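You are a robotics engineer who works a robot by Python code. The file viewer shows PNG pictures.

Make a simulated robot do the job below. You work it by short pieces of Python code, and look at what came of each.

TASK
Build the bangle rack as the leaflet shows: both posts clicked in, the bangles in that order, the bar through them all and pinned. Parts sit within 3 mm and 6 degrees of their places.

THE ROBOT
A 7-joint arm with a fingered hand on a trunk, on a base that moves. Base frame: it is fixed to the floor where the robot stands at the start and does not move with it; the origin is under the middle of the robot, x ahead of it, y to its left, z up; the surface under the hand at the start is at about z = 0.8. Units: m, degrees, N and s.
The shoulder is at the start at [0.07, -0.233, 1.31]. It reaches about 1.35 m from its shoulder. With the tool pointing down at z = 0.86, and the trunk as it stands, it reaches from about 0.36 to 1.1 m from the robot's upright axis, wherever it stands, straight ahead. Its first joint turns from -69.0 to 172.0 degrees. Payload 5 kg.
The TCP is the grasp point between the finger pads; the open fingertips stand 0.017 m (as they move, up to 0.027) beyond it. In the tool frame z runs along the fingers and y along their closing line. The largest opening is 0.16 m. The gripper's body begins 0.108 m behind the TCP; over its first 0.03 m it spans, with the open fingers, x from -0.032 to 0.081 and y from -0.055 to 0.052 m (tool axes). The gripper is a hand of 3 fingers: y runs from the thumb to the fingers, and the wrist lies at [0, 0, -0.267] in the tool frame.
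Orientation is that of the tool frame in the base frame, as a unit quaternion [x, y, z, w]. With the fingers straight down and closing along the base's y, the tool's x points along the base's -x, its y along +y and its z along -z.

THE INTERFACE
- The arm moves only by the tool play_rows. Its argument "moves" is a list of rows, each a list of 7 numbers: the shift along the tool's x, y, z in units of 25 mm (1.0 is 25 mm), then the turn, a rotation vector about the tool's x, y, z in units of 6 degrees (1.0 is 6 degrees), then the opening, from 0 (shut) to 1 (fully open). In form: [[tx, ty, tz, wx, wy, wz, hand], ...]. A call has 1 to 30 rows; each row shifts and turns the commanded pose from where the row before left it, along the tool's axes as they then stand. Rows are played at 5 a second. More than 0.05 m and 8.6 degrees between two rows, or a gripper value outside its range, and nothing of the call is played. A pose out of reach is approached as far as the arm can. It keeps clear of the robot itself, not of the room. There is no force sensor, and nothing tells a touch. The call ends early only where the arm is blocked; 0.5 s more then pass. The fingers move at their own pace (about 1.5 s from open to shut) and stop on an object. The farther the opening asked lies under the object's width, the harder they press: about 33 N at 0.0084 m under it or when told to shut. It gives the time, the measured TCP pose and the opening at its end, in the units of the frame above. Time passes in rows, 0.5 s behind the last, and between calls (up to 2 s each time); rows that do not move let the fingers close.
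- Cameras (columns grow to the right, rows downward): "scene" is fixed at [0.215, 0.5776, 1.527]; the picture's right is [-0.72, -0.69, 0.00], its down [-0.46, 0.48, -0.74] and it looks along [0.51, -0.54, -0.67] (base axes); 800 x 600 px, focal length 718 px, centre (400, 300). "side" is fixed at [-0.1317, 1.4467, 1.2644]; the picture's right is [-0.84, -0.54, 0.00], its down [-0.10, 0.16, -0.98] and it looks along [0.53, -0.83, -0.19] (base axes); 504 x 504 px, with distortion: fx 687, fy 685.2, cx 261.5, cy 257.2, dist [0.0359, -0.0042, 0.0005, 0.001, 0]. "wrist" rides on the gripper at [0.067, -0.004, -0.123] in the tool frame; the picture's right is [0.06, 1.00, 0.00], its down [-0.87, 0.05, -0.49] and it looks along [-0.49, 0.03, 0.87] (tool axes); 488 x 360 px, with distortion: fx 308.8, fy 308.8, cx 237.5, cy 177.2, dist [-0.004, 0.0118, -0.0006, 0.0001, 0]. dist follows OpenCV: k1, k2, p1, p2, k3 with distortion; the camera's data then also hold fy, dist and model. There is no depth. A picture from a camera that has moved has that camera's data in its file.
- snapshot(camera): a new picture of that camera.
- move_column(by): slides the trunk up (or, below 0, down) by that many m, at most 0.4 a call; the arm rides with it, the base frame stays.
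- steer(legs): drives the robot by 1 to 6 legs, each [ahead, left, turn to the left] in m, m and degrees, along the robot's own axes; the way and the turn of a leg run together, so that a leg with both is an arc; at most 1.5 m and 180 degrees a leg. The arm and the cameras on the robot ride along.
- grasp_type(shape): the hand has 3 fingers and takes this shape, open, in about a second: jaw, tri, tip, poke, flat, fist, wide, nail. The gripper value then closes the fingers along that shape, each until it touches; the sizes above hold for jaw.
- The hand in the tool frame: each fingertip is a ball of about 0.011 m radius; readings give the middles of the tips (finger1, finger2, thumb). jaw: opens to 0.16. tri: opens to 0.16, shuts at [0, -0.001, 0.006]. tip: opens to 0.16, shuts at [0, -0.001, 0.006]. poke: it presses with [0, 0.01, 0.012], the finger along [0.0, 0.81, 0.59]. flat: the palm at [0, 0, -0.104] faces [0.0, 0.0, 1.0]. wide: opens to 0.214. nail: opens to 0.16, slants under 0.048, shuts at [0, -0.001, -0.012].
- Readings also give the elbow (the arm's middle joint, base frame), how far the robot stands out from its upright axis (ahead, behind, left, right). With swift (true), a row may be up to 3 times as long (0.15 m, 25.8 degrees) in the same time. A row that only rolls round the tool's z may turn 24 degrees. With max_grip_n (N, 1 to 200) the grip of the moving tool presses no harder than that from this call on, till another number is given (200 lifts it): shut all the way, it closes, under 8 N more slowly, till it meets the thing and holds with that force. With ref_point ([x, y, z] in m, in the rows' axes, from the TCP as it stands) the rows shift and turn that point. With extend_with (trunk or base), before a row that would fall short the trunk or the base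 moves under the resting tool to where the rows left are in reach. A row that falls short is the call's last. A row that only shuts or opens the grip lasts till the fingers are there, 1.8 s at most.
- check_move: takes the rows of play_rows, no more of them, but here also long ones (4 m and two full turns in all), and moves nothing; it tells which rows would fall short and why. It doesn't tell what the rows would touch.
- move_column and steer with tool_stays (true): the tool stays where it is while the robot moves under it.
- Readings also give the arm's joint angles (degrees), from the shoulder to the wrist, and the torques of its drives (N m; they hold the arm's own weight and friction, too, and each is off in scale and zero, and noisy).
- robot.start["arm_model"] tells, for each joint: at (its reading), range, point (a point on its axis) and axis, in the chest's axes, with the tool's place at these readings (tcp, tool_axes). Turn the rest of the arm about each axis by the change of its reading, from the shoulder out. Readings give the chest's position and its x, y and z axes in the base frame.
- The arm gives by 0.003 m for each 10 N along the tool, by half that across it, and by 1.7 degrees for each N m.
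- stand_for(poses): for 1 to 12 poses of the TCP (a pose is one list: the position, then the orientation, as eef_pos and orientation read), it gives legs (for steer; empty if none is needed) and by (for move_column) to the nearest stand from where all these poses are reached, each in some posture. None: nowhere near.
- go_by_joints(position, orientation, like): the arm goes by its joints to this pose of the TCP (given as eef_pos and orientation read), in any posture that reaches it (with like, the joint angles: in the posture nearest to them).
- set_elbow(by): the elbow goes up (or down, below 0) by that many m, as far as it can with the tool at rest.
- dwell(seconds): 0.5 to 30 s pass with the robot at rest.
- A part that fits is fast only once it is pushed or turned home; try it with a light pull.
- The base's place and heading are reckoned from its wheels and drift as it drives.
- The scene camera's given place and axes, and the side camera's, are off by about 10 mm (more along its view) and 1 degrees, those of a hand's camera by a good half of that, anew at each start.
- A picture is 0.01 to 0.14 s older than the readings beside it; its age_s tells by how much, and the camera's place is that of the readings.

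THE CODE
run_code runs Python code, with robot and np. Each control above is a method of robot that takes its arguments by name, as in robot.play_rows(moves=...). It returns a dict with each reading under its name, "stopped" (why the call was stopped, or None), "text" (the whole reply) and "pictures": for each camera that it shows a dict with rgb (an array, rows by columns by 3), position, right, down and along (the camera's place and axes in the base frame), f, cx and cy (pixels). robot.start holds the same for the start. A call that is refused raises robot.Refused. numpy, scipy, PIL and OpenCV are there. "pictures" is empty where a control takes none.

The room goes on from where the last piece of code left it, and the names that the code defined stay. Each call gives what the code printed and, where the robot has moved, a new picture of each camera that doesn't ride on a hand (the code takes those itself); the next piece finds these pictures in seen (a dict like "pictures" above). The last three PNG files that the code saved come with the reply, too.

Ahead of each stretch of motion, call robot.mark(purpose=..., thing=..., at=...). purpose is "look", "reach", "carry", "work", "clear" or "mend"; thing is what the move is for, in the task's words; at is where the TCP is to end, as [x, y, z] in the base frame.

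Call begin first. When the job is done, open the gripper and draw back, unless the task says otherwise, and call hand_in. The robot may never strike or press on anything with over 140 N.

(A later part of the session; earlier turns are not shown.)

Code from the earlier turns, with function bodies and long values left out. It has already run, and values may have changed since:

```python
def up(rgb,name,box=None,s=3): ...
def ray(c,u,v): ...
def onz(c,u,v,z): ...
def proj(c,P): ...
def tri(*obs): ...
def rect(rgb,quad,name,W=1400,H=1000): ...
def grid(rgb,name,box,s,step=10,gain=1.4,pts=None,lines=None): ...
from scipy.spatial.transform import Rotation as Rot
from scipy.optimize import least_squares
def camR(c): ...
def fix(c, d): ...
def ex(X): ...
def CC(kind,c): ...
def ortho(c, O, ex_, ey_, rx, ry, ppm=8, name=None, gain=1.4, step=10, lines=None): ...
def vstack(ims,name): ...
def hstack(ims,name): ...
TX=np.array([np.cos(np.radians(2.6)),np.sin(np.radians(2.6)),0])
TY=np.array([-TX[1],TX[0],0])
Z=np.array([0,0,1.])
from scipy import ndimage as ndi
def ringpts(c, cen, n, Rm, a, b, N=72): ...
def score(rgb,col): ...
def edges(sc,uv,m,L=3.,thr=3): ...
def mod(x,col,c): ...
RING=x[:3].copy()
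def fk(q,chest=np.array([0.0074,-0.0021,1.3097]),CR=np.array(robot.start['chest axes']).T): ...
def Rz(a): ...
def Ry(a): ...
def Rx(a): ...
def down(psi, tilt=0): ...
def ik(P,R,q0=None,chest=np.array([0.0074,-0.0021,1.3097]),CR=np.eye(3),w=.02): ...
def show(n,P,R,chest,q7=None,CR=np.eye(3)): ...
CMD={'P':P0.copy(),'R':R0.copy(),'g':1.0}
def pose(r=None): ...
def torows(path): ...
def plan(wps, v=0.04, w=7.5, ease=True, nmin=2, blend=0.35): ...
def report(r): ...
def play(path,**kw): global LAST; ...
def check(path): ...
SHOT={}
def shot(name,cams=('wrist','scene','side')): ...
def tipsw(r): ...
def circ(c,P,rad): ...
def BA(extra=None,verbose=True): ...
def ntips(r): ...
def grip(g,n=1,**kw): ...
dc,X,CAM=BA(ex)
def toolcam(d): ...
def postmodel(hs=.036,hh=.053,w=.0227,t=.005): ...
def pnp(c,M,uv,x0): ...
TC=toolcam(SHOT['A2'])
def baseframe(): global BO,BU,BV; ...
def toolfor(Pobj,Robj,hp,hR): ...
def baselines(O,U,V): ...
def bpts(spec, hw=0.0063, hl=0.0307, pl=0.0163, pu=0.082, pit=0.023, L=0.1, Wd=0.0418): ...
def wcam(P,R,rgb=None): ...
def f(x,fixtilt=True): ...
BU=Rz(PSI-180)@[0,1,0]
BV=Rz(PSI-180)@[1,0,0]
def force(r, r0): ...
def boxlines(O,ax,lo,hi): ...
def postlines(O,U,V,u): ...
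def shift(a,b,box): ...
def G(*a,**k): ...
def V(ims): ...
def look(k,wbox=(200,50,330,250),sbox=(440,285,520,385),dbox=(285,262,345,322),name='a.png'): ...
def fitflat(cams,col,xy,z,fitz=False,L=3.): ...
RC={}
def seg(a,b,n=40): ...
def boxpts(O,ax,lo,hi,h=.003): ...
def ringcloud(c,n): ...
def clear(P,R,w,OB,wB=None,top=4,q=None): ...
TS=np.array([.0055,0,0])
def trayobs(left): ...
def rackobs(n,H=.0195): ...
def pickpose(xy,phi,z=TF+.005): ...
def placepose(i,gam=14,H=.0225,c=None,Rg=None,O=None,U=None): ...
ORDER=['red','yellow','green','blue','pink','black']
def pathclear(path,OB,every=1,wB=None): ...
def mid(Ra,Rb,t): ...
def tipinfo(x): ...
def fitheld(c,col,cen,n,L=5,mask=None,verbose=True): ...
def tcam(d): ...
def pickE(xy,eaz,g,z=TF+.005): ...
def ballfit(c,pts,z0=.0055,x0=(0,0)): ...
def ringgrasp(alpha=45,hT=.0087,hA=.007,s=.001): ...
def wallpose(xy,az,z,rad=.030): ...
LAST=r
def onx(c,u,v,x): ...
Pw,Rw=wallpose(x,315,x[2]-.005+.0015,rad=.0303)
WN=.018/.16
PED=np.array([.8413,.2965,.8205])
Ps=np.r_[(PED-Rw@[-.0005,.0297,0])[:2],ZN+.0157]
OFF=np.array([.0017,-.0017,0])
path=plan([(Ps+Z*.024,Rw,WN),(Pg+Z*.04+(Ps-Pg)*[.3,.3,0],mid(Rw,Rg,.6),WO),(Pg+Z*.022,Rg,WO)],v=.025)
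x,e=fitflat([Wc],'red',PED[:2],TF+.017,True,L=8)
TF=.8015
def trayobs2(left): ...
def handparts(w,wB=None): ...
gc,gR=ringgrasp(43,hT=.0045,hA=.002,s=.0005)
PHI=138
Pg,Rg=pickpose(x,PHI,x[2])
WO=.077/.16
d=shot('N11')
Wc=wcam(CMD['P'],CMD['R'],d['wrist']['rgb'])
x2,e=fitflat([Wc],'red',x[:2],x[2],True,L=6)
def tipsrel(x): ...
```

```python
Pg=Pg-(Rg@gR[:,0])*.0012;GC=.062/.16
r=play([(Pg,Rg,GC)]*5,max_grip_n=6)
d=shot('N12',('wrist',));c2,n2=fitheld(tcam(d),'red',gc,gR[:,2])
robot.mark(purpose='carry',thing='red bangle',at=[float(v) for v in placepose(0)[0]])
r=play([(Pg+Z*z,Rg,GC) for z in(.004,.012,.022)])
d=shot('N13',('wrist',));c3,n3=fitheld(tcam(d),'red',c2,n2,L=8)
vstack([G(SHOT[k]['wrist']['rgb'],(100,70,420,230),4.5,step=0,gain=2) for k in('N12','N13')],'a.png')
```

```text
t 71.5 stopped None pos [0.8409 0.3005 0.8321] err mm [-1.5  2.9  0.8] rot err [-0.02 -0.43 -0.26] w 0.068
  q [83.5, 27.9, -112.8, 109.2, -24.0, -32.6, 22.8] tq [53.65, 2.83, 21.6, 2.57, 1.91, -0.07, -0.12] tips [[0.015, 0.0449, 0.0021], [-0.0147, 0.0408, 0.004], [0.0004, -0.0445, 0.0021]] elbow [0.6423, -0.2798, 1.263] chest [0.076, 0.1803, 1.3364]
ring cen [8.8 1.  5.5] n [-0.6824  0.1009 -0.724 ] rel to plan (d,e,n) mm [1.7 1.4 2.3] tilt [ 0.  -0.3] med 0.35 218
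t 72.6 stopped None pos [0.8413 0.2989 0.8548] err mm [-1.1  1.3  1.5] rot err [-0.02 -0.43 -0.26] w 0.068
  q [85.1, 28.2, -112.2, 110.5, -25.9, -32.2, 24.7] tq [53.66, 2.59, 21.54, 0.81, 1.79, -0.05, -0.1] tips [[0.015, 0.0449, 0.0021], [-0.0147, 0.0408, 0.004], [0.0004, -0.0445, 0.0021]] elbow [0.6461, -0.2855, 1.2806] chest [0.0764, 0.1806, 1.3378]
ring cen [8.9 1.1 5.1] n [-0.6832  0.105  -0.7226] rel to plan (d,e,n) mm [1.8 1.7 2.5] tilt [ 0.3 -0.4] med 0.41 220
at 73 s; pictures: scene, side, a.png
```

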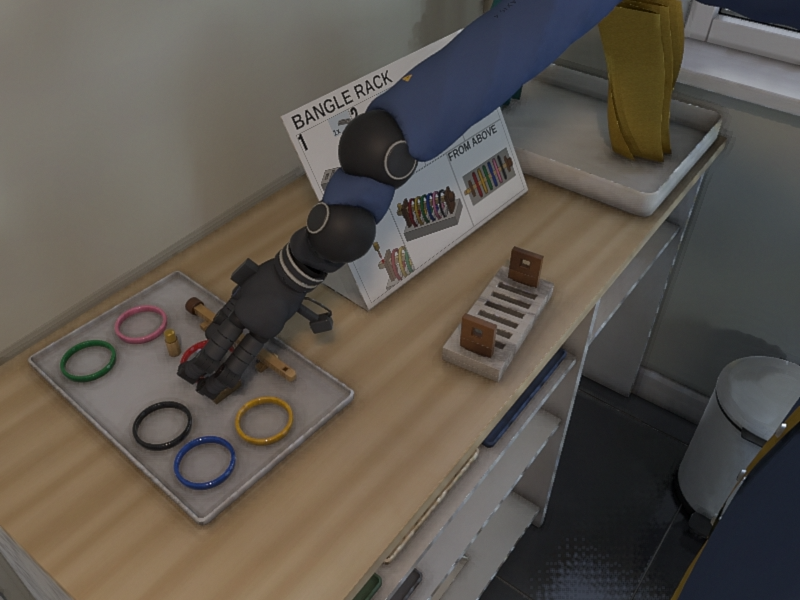

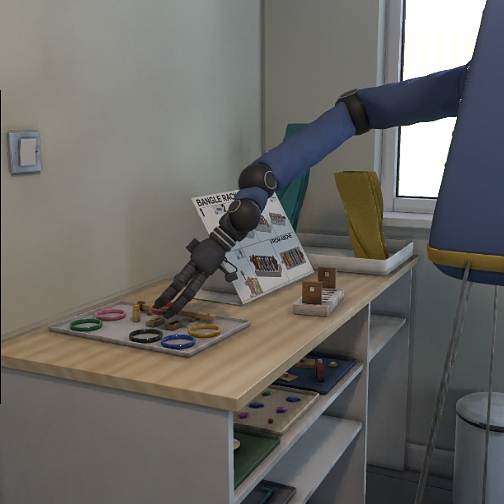

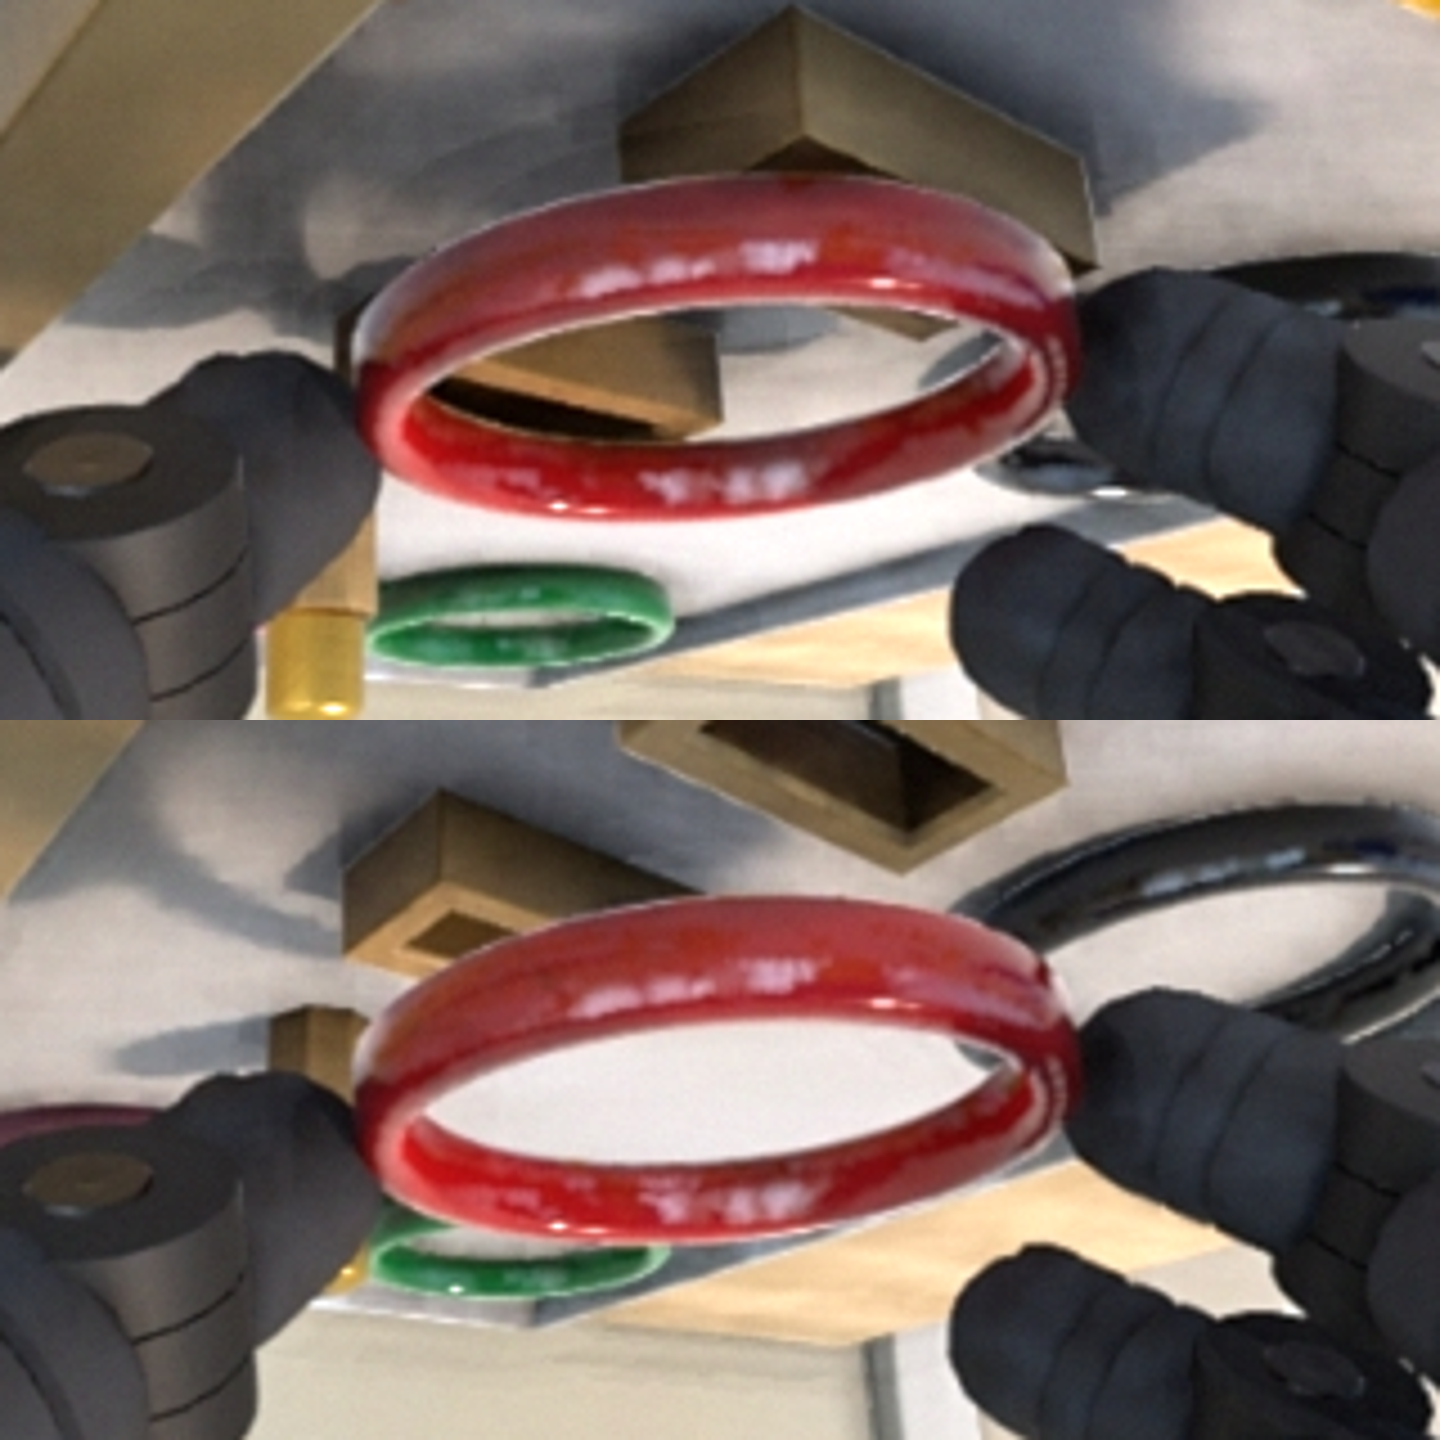

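```python
def heldframe(n):
    dd=gR[:,0]-n*(gR[:,0]@n);dd/=np.linalg.norm(dd);return np.stack([dd,np.cross(n,dd),n],1)
hc,hF=c3,heldframe(n3)
BO=np.array([.6304,-.0525,.8224])+[.002,-.003,0]
tp=np.array(LAST['fingertips'])
for gam in(12,14,16):
    P,R=placepose(0,gam,.0225,hc,hF);print(gam,'tip heights',((P+tp@R.T-BO)[:,2]*1e3).round(1),'lateral',((P+tp@R.T-BO)@BV*1e3).round(1),'u',((P+tp@R.T-BO)@BU*1e3).round(1))
GAM=14
Ph,Rh=placepose(0,GAM,.047,hc,hF)
def carrypath(Ph,Rh,g):
    R0_=CMD['R'];p0=CMD['P']
    return plan([(p0+[-.01,-.015,.05],mid(R0_,Rh,.08),g),((p0+Ph)/2*[1,1,0]+[0,0,.95],mid(R0_,Rh,.55),g),(Ph+[.005,.005,.055],mid(R0_,Rh,.97),g),(Ph,Rh,g)],w=7.5)
path=carrypath(Ph,Rh,GC)
def ringclear(path,OB):
    from scipy.spatial import cKDTree
    T=cKDTree(np.vstack(list(OB.values())));print('ring clearance',min((round(T.query(ringcloud(p+R@hc,R@hF[:,2]))[0].min()*1e3,1),j) for j,(p,R,g) in enumerate(path)))
OB={**trayobs2(ORDER[1:]),**rackobs(0)}
pathclear(path,OB);ringclear(path,OB);check(path)
```

```text
12 tip heights [32.9  9.6 14.2] lateral [ 43.   39.  -45.7] u [54.9 36.4 54.3]
14 tip heights [34.4 10.9 12.7] lateral [ 42.6  39.4 -45.3] u [54.9 36.4 54.3]
16 tip heights [35.9 12.3 11.1] lateral [ 42.1  39.8 -45. ] u [54.9 36.4 54.3]
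[(16.1, 'postP', '1tip', 20), (20.9, 'base', 'Tnail', 20), (28.9, 'hold', 'Tnail', 0), (32.9, 'bar', 'Ttip', 0), (38.8, 'black', '1nail', 0), (41.0, 'pin', 'Tnail', 0)]
ring clearance (np.float64(11.4), 18)
21 every row is in reach
fingertips at the last pose, as now bent (base frame): [[0.659, 0.013, 0.882], [0.66, -0.008, 0.859], [0.574, -0.01, 0.86]]
at 73 s; pictures: scene, side
```

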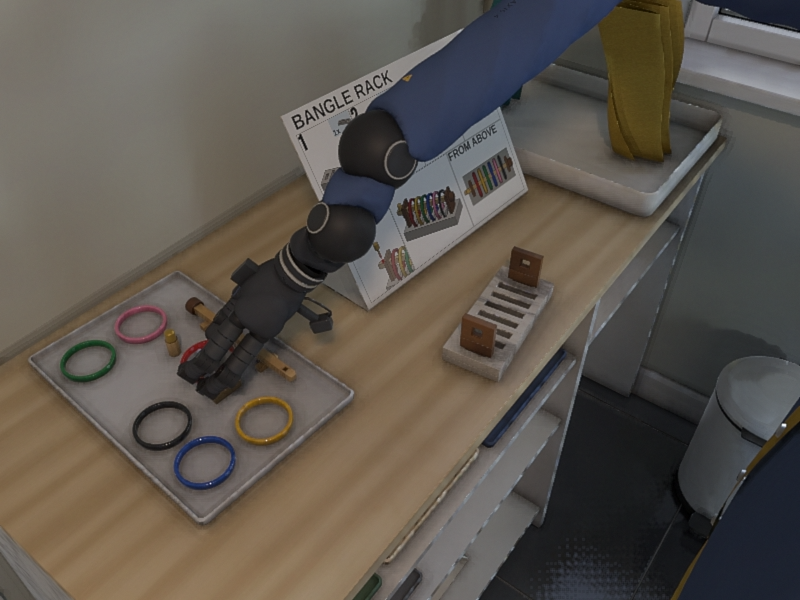

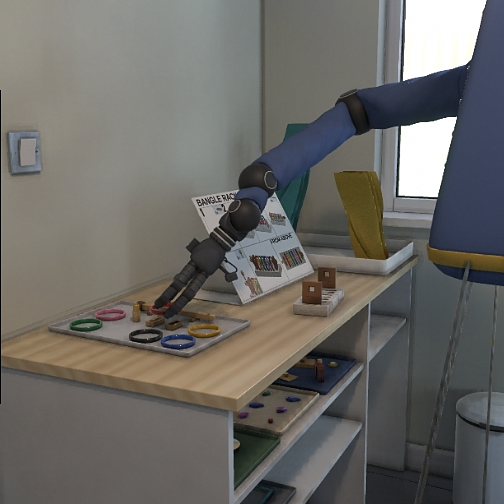

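```python
GAM=15.5
Ph,Rh=placepose(0,GAM,.046,hc,hF)
r=play(carrypath(Ph,Rh,GC))
d=shot('N14');Wc=wcam(CMD['P'],CMD['R'],d['wrist']['rgb'])
c4,n4=fitheld(tcam(d),'red',c3,n3,L=6)
grid(Wc['rgb'],'a.png',(60,20,440,330),4.5,step=10,gain=1.6,pts=ringpts(TC,c4,n4,*RING)[0],lines=[proj(Wc,l) for l in baselines(BO,BU,BV)])
hstack([G(d['scene']['rgb'],(430,260,560,390),7,gain=1.7,step=0),G(d['side']['rgb'],(280,250,355,325),12,gain=1.7,step=0)],'b.png')
```

```text
t 77.1 stopped None pos [ 0.6164 -0.006   0.8662] err mm [-2.7  3.5  1.1] rot err [-0.09 -0.31  0.15] w 0.068
  q [76.1, 71.1, -103.0, 124.0, -34.2, 13.9, 126.6] tq [31.45, 9.44, 19.01, 2.97, 1.78, 1.01, -0.11] tips [[0.015, 0.0449, 0.0021], [-0.0147, 0.0408, 0.004], [0.0004, -0.0445, 0.0021]] elbow [0.3437, -0.5697, 1.2691] chest [0.0724, 0.1776, 1.3284]
ring cen [9.6 0.8 4.2] n [-0.6843  0.0998 -0.7224] rel to plan (d,e,n) mm [1.6 2.9 2.8] tilt [-0.  -0.4] med 0.32 222
at 77 s; pictures: scene, side, a.png, b.png
```

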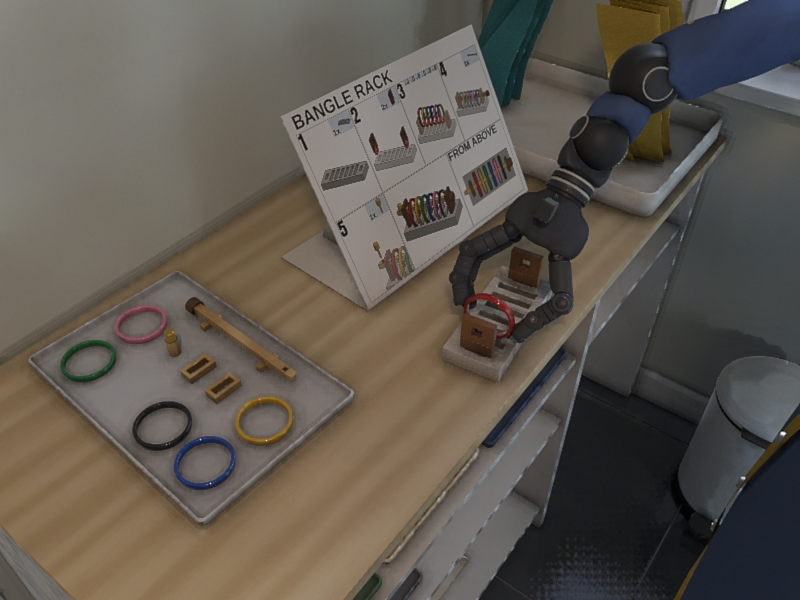

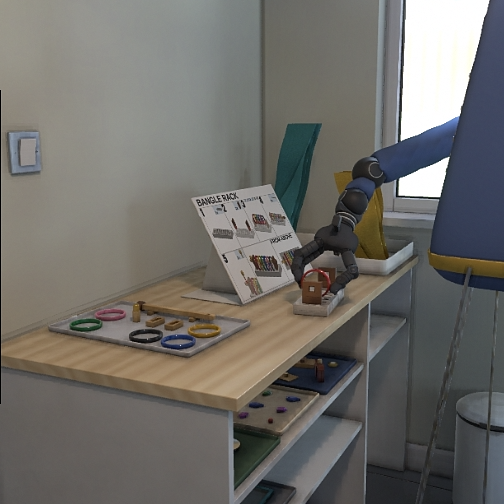

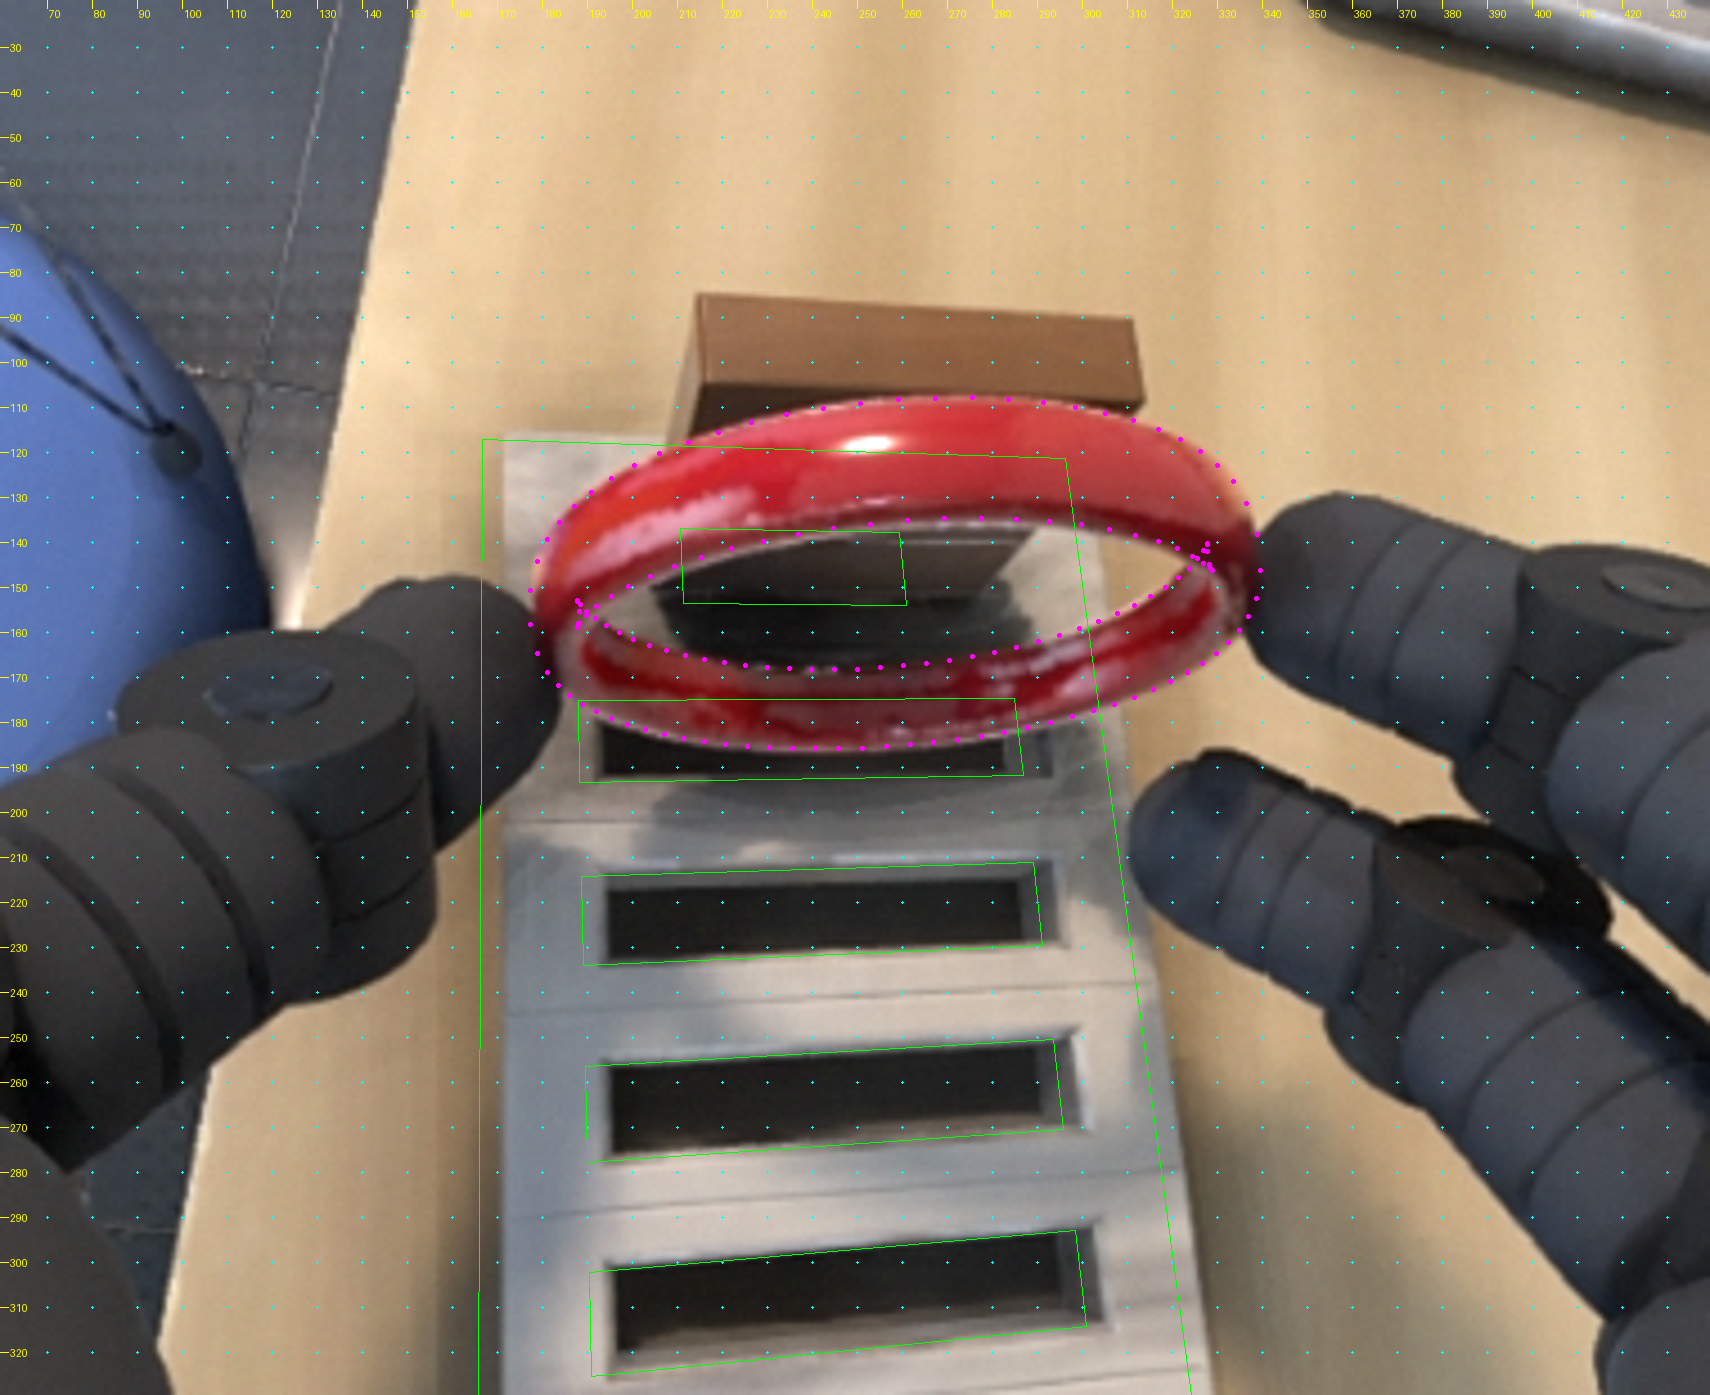

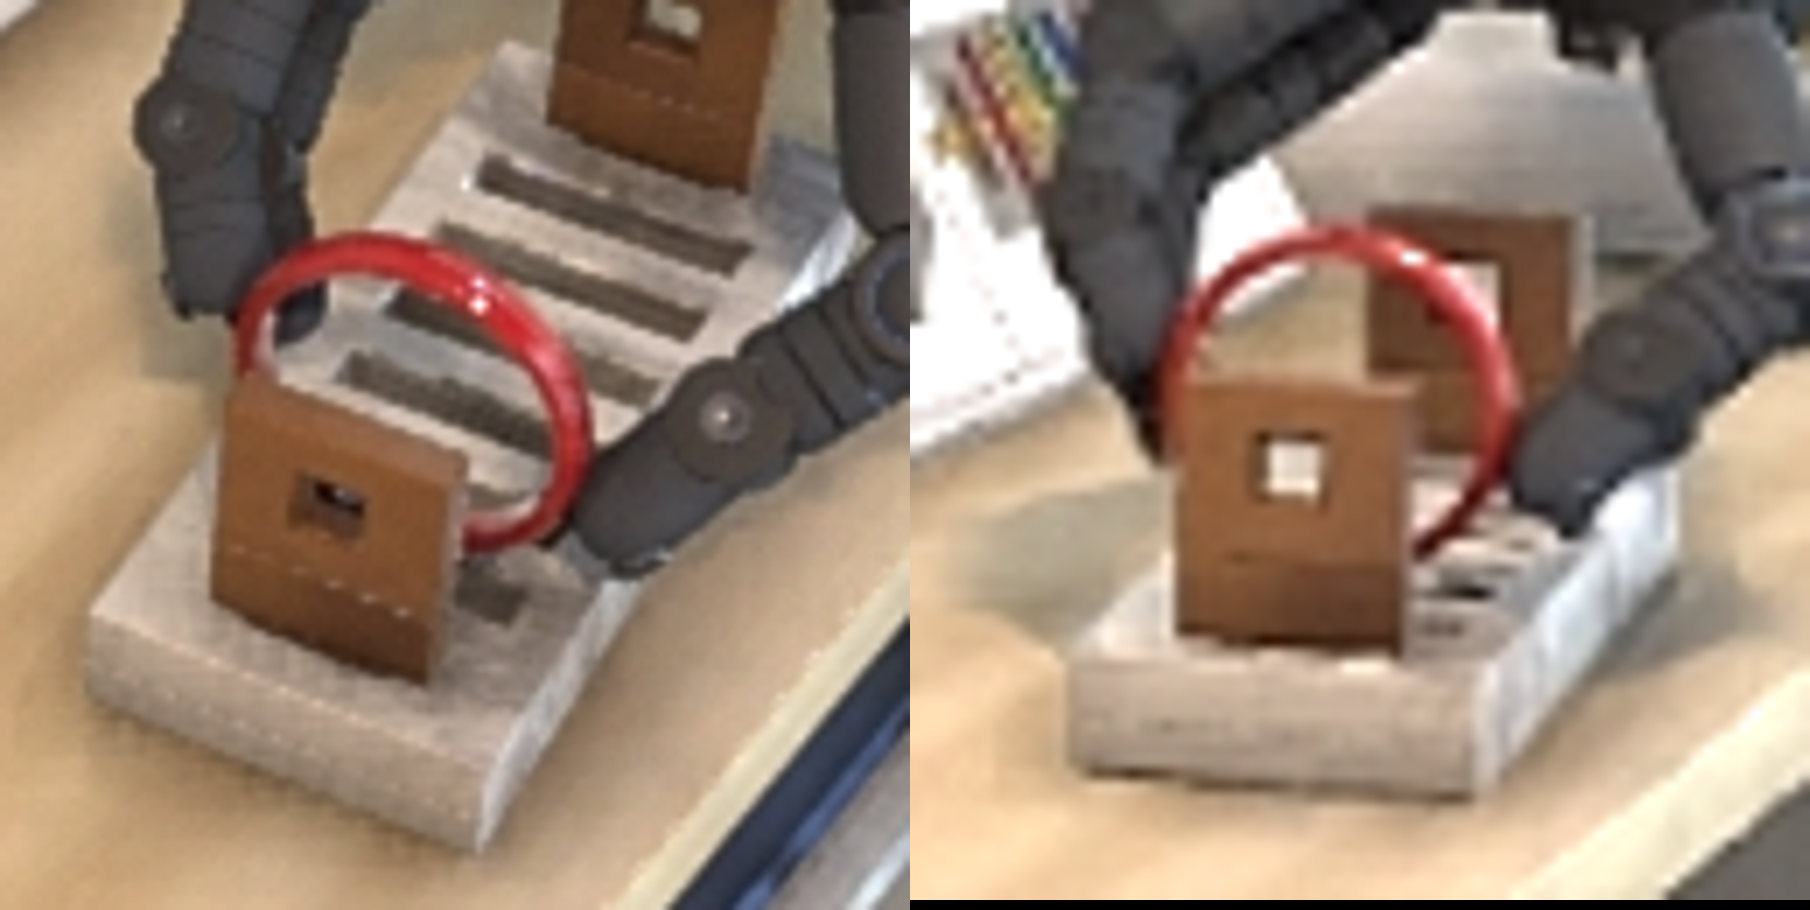

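```python
def fitbase(c,O,yaw,seams,urange,L0=8,draw=None,zw=0.):
    a=np.asarray(c['rgb']).astype(float);gr=a.mean(2);yel=(a[...,0]-a[...,2])/(gr+10)*100
    M=[];Nn=[];K=[]
    for u in seams:
        for v in np.linspace(-.037,.037,30): M.append([v,u,0]);Nn.append([0,1,0]);K.append(0)
    for sg in(1,-1):
        for u in np.linspace(*urange,45): M.append([sg*.0419,u,0]);Nn.append([sg,0,0]);K.append(1)
    M=np.array(M);Nn=np.array(Nn,float);K=np.array(K);Tn=np.cross(Nn,Z)
    def md(x):
        R=Rz(x[3]*1e3);P=M@R.T+x[:3];uv=proj(c,P);t=proj(c,P+Tn@R.T*1e-3)-uv;m=np.stack([t[:,1],-t[:,0]],1);m/=np.linalg.norm(m,axis=1)[:,None]
        m*=np.sign((m*(proj(c,P+Nn@R.T*1e-3)-uv)).sum(1))[:,None];return uv,m
    x=np.r_[O,yaw*1e-3]
    rid=ndi.gaussian_filter(gr,2.)-ndi.gaussian_filter(gr,.7)
    for L in(L0,5,3,2,2):
        uv,m=md(x);q,ok=edges(-yel,uv,m,L=L,thr=2)
        s=np.arange(-min(L,5),min(L,5)+.01,.25);tt=np.stack([-m[:,1],m[:,0]],1)
        val=0
        for o in(-3,-2,-1,0,1,2,3):
            Q=uv[:,None]+s[None,:,None]*m[:,None]+o*tt[:,None];val=val+ndi.map_coordinates(rid,[Q[...,1],Q[...,0]],order=3,mode='nearest')/7
        i=val.argmax(1);q[K==0]=(uv+s[i][:,None]*m)[K==0];ok[K==0]=((val.max(1)>.8)&(i>0)&(i<len(s)-1))[K==0]
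        ins=(uv[:,0]>4)&(uv[:,0]<483)&(uv[:,1]>4)&(uv[:,1]<355)
        ok&=ins&(ndi.map_coordinates(ndi.minimum_filter(gr,5),[q[:,1],q[:,0]],order=1,mode='nearest')>55)
        def r(y):
            uv,m=md(y);return np.r_[((uv-q)*m).sum(1)[ok],(y[2]-O[2])*zw]
        sol=least_squares(r,x,loss='cauchy',f_scale=.6,x_scale=1e-3);x=sol.x
    print('base',x[:3].round(4),'yaw',round(x[3]*1e3,2),'med',np.median(abs(sol.fun)).round(2),(ok&(K==0)).sum(),(ok&(K==1)).sum())
    return x[:3],x[3]*1e3,q[ok]
bo,by,qq=fitbase(Wc,BO+[.003,0,0],14.1,[.046,.023,0,-.023],(-.03,.045))
bu=Rz(by)@[0,1,0];bv=Rz(by)@[1,0,0]
def ringrel(c,n,bo,by):
    F=Rz(by);C=(CMD['P']+CMD['R']@c-bo)@F;N=(CMD['R']@n)@F
    print('ring centre (v,u,z) mm',(C*1e3).round(1),'yaw',np.degrees(N[0]).round(1),'lean',np.degrees(N[2]).round(1))
ringrel(c4,n4,bo,by)
grid(Wc['rgb'],'a.png',(140,70,360,360),5,step=0,gain=1.6,pts=qq,lines=[proj(Wc,l) for l in baselines(bo,bu,bv)+postlines(bo,bu,bv,.082)])
```

```text
base [ 0.6347 -0.0543  0.8239] yaw 13.95 med 0.23 109 42
ring centre (v,u,z) mm [-3.2 56.7 45.5] yaw -0.1 lean -0.1
at 77 s; pictures: a.png
```

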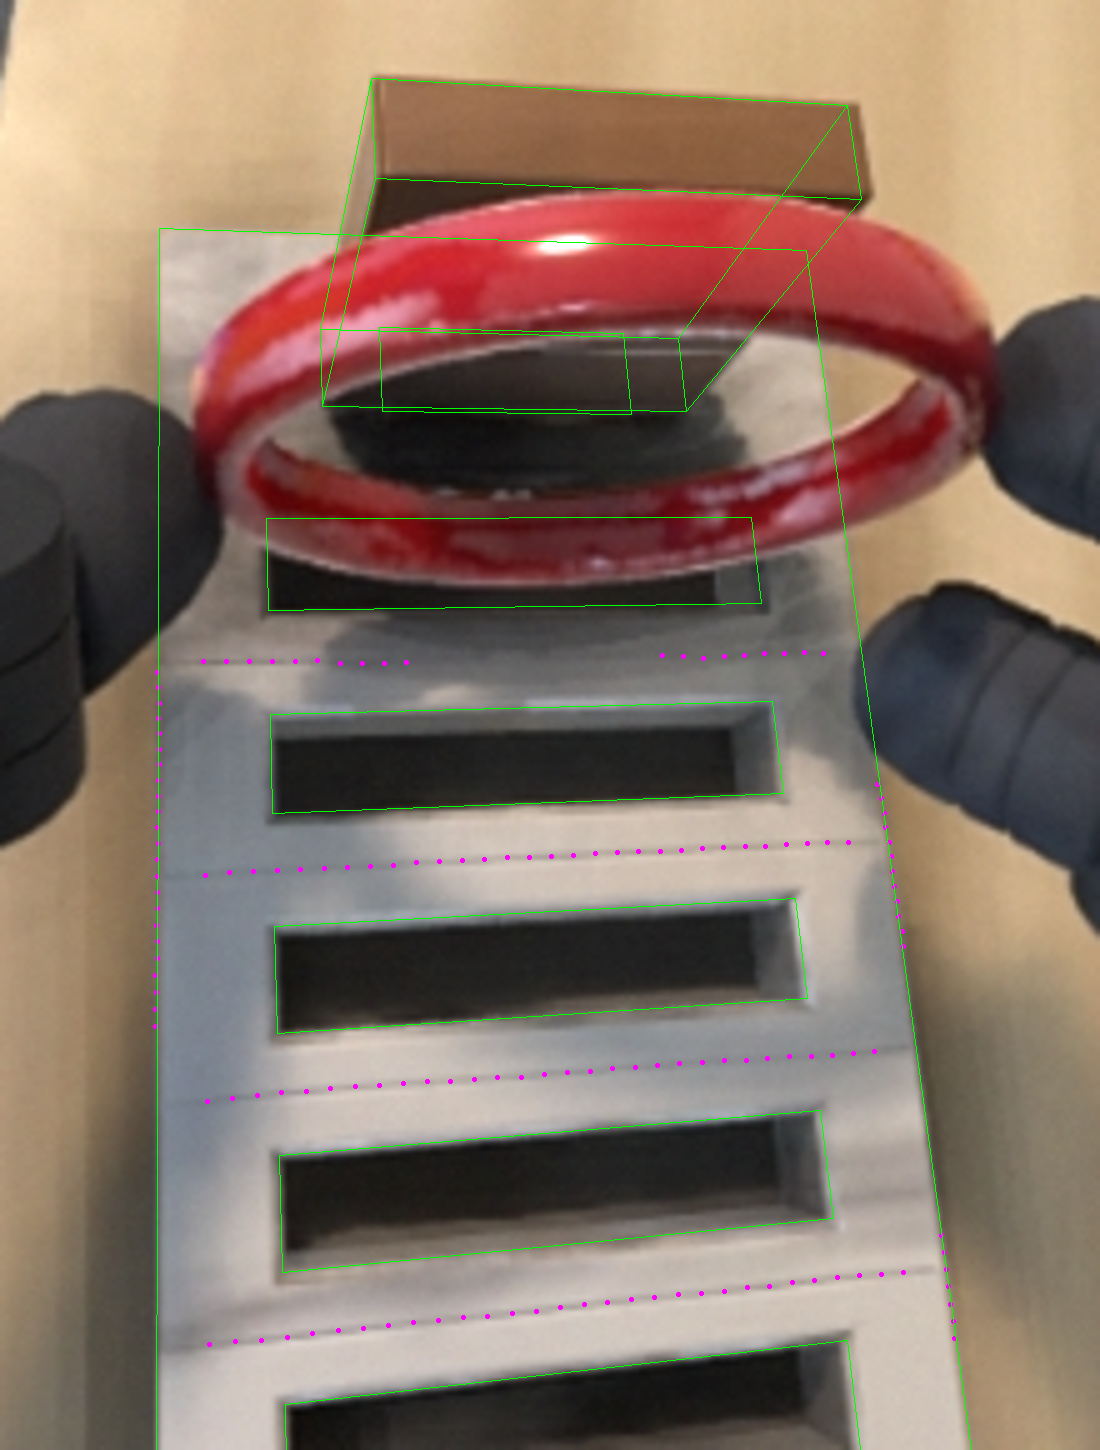

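```python
import inspect
BO=bo.copy();BU=bu.copy();BV=bv.copy()
hc,hF=c4,heldframe(n4)
Pl,Rl=placepose(0,15.5,.0245,hc,hF)
print(Pl,Pl-CMD['P'],np.degrees(Rot.from_matrix(CMD['R'].T@Rl).as_rotvec()))
OB=rackobs(0)
print(clear(Pl,Rl,.062,OB),clear(Pl,Rl,.08,OB))
OB=rackobs(1)
for dd in(0,.01,.02,.03,.04,.06):
    print(dd,clear(Pl-Rl[:,2]*dd,Rl,.08,OB),clear(Pl+Z*dd,Rl,.08,OB))
d=shot('h0');Wc=wcam(CMD['P'],CMD['R'],d['wrist']['rgb'])
hstack([G(d['wrist']['rgb'],(0,0,488,360),2,step=0),G(d['scene']['rgb'],(380,180,700,480),2.4,step=0)],'a.png')
```

```text
[ 0.6221 -0.008   0.8441] [ 0.0029  0.0016 -0.021 ] [ 0.1027 -0.0768 -0.108 ]
[(-1.5, 'base', 'Ttip'), (15.8, 'postP', '1tip'), (27.7, 'postN', 'palm')] [(1.0, 'base', 'Ttip'), (23.0, 'postP', '1tip'), (27.7, 'postN', 'palm')]
0 [(1.0, 'base', 'Ttip'), (5.1, 'r0', 'Ttip'), (23.0, 'postP', '1tip'), (27.7, 'postN', 'palm')] [(1.0, 'base', 'Ttip'), (5.1, 'r0', 'Ttip'), (23.0, 'postP', '1tip'), (27.7, 'postN', 'palm')]
0.01 [(7.0, 'r0', 'Ttip'), (7.3, 'base', 'Ttip'), (26.5, 'postP', '1tip'), (31.3, 'postN', 'palm')] [(4.0, 'r0', 'Ttip'), (9.2, 'base', 'Ttip'), (23.0, 'postP', '1tip'), (36.7, 'postN', 'palm')]
0.02 [(11.2, 'r0', 'Ttip'), (13.8, 'base', 'Ttip'), (31.1, 'postP', '1tip'), (33.4, 'postN', '2prox')] [(4.8, 'r0', 'Ttip'), (17.1, 'base', 'Tnail'), (23.1, 'postP', '1tip'), (46.0, 'postN', 'palm')]
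0.03 [(17.3, 'r0', 'Ttip'), (20.2, 'base', 'Tnail'), (34.4, 'postN', '2prox'), (36.5, 'postP', '1tip')] [(7.5, 'r0', 'Ttip'), (23.1, 'postP', 'Ttip'), (26.3, 'base', 'Tnail'), (55.4, 'postN', 'palm')]
0.04 [(24.5, 'r0', 'Ttip'), (26.5, 'base', 'Tnail'), (36.1, 'postN', '2prox'), (42.2, 'postP', '1nail')] [(11.7, 'r0', 'Ttip'), (23.1, 'postP', 'Ttip'), (35.9, 'base', 'Tnail'), (63.5, 'postN', '2prox')]
0.06 [(38.5, 'postN', '2pip'), (39.8, 'base', 'Tnail'), (40.3, 'r0', 'Tnail'), (56.1, 'postP', '1nail')] [(23.8, 'r0', 'Ttip'), (26.5, 'postP', 'Ttip'), (55.5, 'base', 'Tnail'), (80.0, 'postN', '2prox')]
at 77 s; pictures: a.png
```

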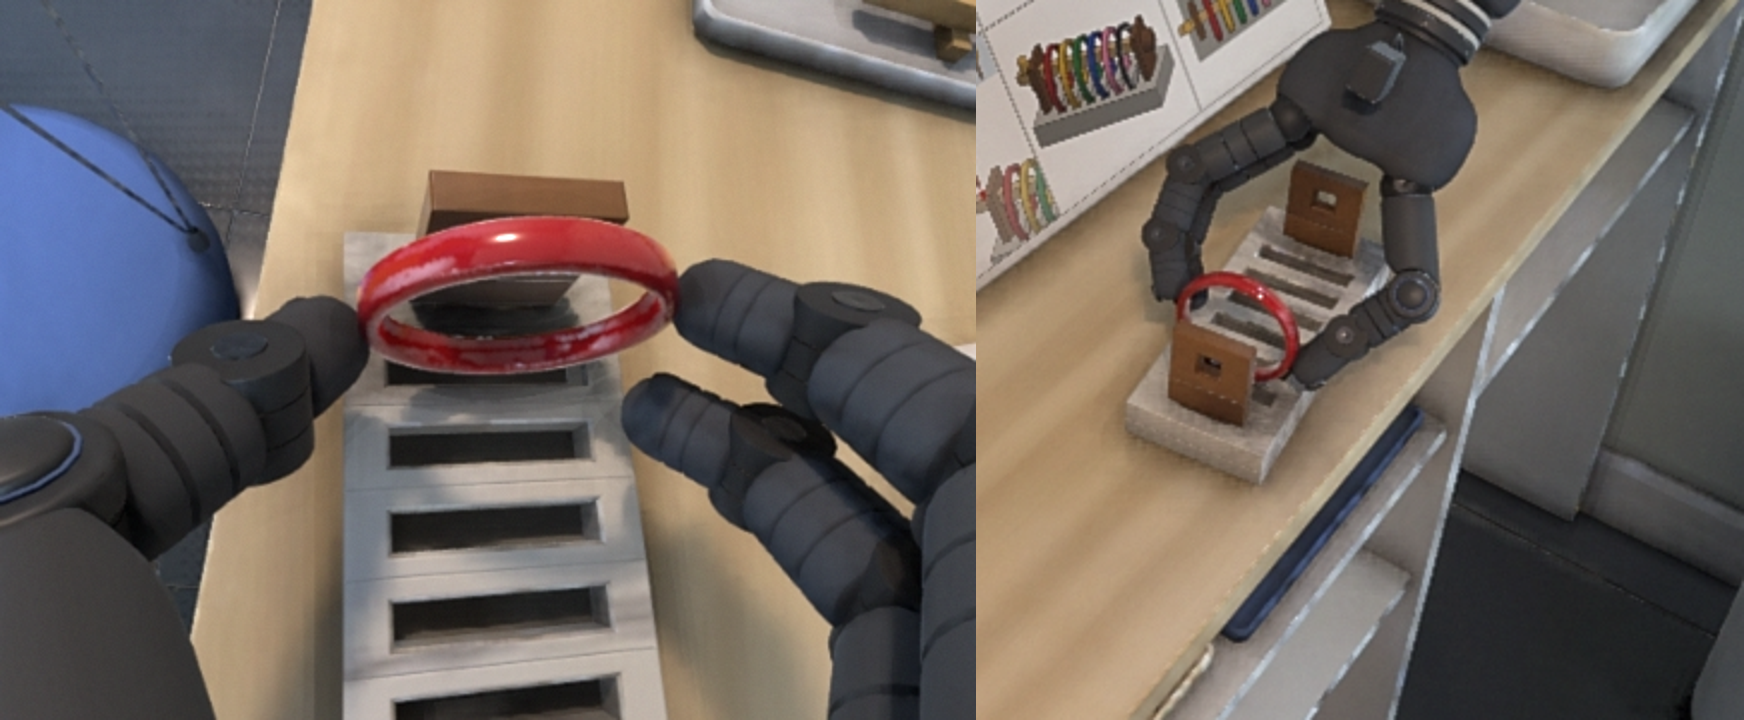

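```python
print(clear(Pl,Rl,.069,rackobs(0)))
robot.mark(purpose='carry',thing='red bangle',at=Pl.tolist())
p0=CMD['P'].copy()
play(plan([(Pl+Z*.014,Rl,GC),(Pl,Rl,GC)],v=.008),max_grip_n=6)
d=shot('h1');Wc=wcam(CMD['P'],CMD['R'],d['wrist']['rgb'])
c5,n5=fitheld(tcam(d),'red',c4,n4)
b2,y2,q=fitbase(Wc,BO,by,[.046,.023,0,-.023],(-.03,.04))
ringrel(c5,n5,b2,y2)
hstack([G(d['wrist']['rgb'],(0,0,488,360),2,step=0,pts=q),G(d['scene']['rgb'],(420,260,580,400),5,step=0)],'a.png')
```

```text
[(-1.3, 'base', 'Ttip'), (18.5, 'postP', '1tip'), (27.7, 'postN', 'palm')]
t 78.4 stopped None pos [ 0.6202 -0.0038  0.8456] err mm [-1.9  4.2  1.5] rot err [ 0.09 -0.36 -0.02] w 0.0676
  q [74.3, 69.9, -103.3, 122.3, -33.1, 13.6, 125.2] tq [32.89, 12.69, 18.23, 4.58, 1.28, 1.03, -0.04] tips [[0.015, 0.0449, 0.0021], [-0.0147, 0.0408, 0.004], [0.0004, -0.0445, 0.0021]] elbow [0.3559, -0.5663, 1.2591] chest [0.0725, 0.1776, 1.3284]
ring cen [9.8 0.9 3.8] n [-0.6711  0.0971 -0.735 ] rel to plan (d,e,n) mm [1.8 3.3 2.9] tilt [-0.1  0.6] med 0.49 193
base [ 0.6334 -0.0548  0.8232] yaw 13.99 med 0.06 107 14
ring centre (v,u,z) mm [ 1.4 57.6 25.6] yaw -0.4 lean 1.0
at 78 s; pictures: scene, side, a.png
```

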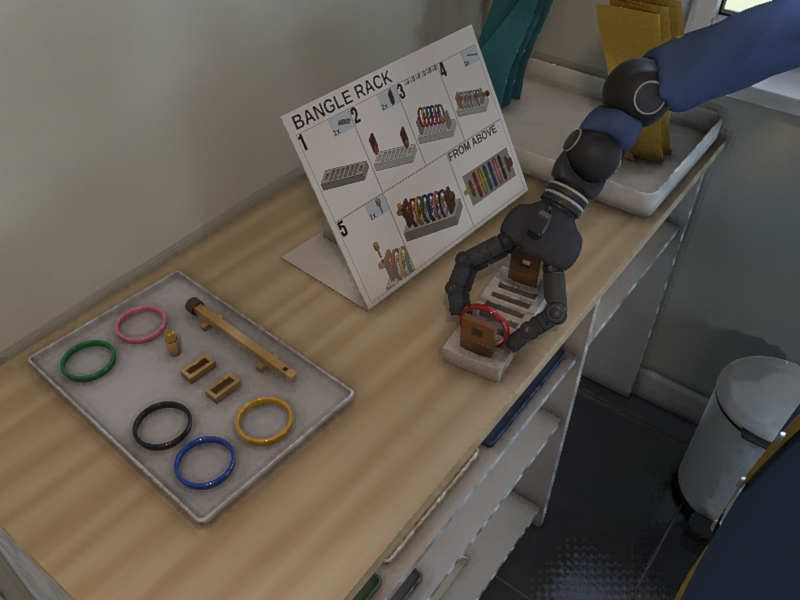

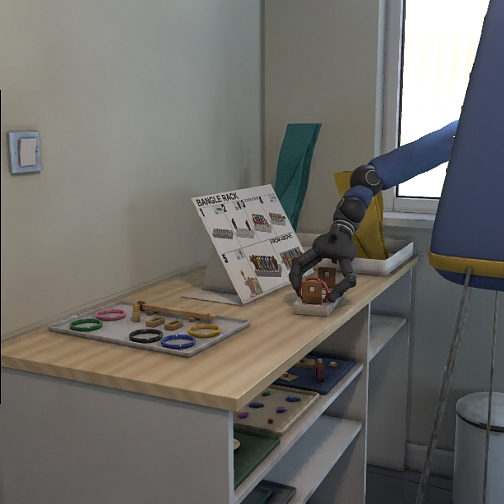

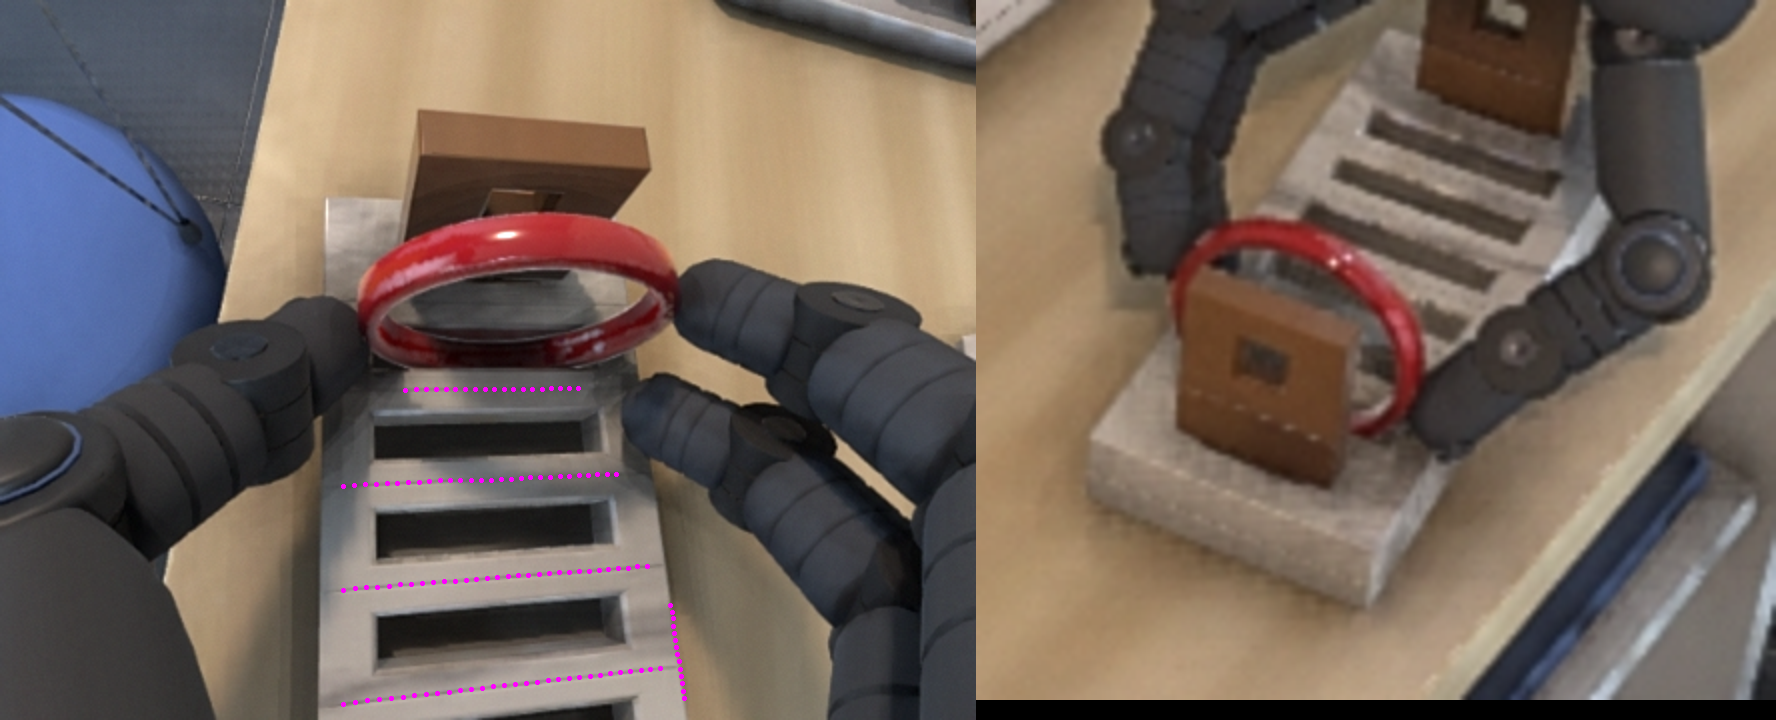

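```python
robot.mark(purpose='clear',thing='red bangle',at=(CMD['P']-CMD['R'][:,2]*.05).tolist())
grip(.082/.16,max_grip_n=30)
d=shot('h2');Wc=wcam(CMD['P'],CMD['R'],d['wrist']['rgb'])
c6,n6=fitheld(tcam(d),'red',c5+CMD['R'].T@[0,0,-.005],n5)
b2,y2,q=fitbase(Wc,BO,by,[.046,.023,0,-.023],(-.03,.04))
ringrel(c6,n6,b2,y2)
hstack([G(d['wrist']['rgb'],(0,0,488,360),2,step=0,pts=q),G(d['scene']['rgb'],(420,260,580,400),5,step=0)],'a.png')
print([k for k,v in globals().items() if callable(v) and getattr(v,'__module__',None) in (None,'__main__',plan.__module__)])
```

```text
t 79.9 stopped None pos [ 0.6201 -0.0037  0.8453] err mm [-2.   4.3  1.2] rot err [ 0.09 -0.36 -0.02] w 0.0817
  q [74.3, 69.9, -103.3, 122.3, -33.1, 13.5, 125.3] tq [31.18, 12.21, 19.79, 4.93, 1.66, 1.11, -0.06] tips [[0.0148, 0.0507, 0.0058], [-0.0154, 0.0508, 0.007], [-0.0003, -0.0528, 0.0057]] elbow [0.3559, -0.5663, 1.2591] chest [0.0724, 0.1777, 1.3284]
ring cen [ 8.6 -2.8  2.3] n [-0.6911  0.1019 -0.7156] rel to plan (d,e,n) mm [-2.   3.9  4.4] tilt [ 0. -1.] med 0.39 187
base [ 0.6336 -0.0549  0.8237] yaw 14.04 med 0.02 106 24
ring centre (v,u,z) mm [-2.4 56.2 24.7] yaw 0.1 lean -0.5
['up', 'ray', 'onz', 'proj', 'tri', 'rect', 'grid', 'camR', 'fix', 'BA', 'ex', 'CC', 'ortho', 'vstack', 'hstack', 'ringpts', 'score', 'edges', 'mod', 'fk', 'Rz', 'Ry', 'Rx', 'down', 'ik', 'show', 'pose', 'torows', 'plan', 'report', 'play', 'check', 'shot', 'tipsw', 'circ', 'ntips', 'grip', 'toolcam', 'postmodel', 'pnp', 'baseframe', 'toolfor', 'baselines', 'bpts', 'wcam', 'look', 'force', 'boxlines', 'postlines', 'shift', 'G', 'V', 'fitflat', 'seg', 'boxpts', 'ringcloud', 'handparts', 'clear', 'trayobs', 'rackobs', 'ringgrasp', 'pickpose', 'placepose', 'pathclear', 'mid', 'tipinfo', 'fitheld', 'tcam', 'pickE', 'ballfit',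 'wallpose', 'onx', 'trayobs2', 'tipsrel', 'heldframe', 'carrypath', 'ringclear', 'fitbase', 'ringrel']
at 80 s; pictures: scene, side, a.png
```

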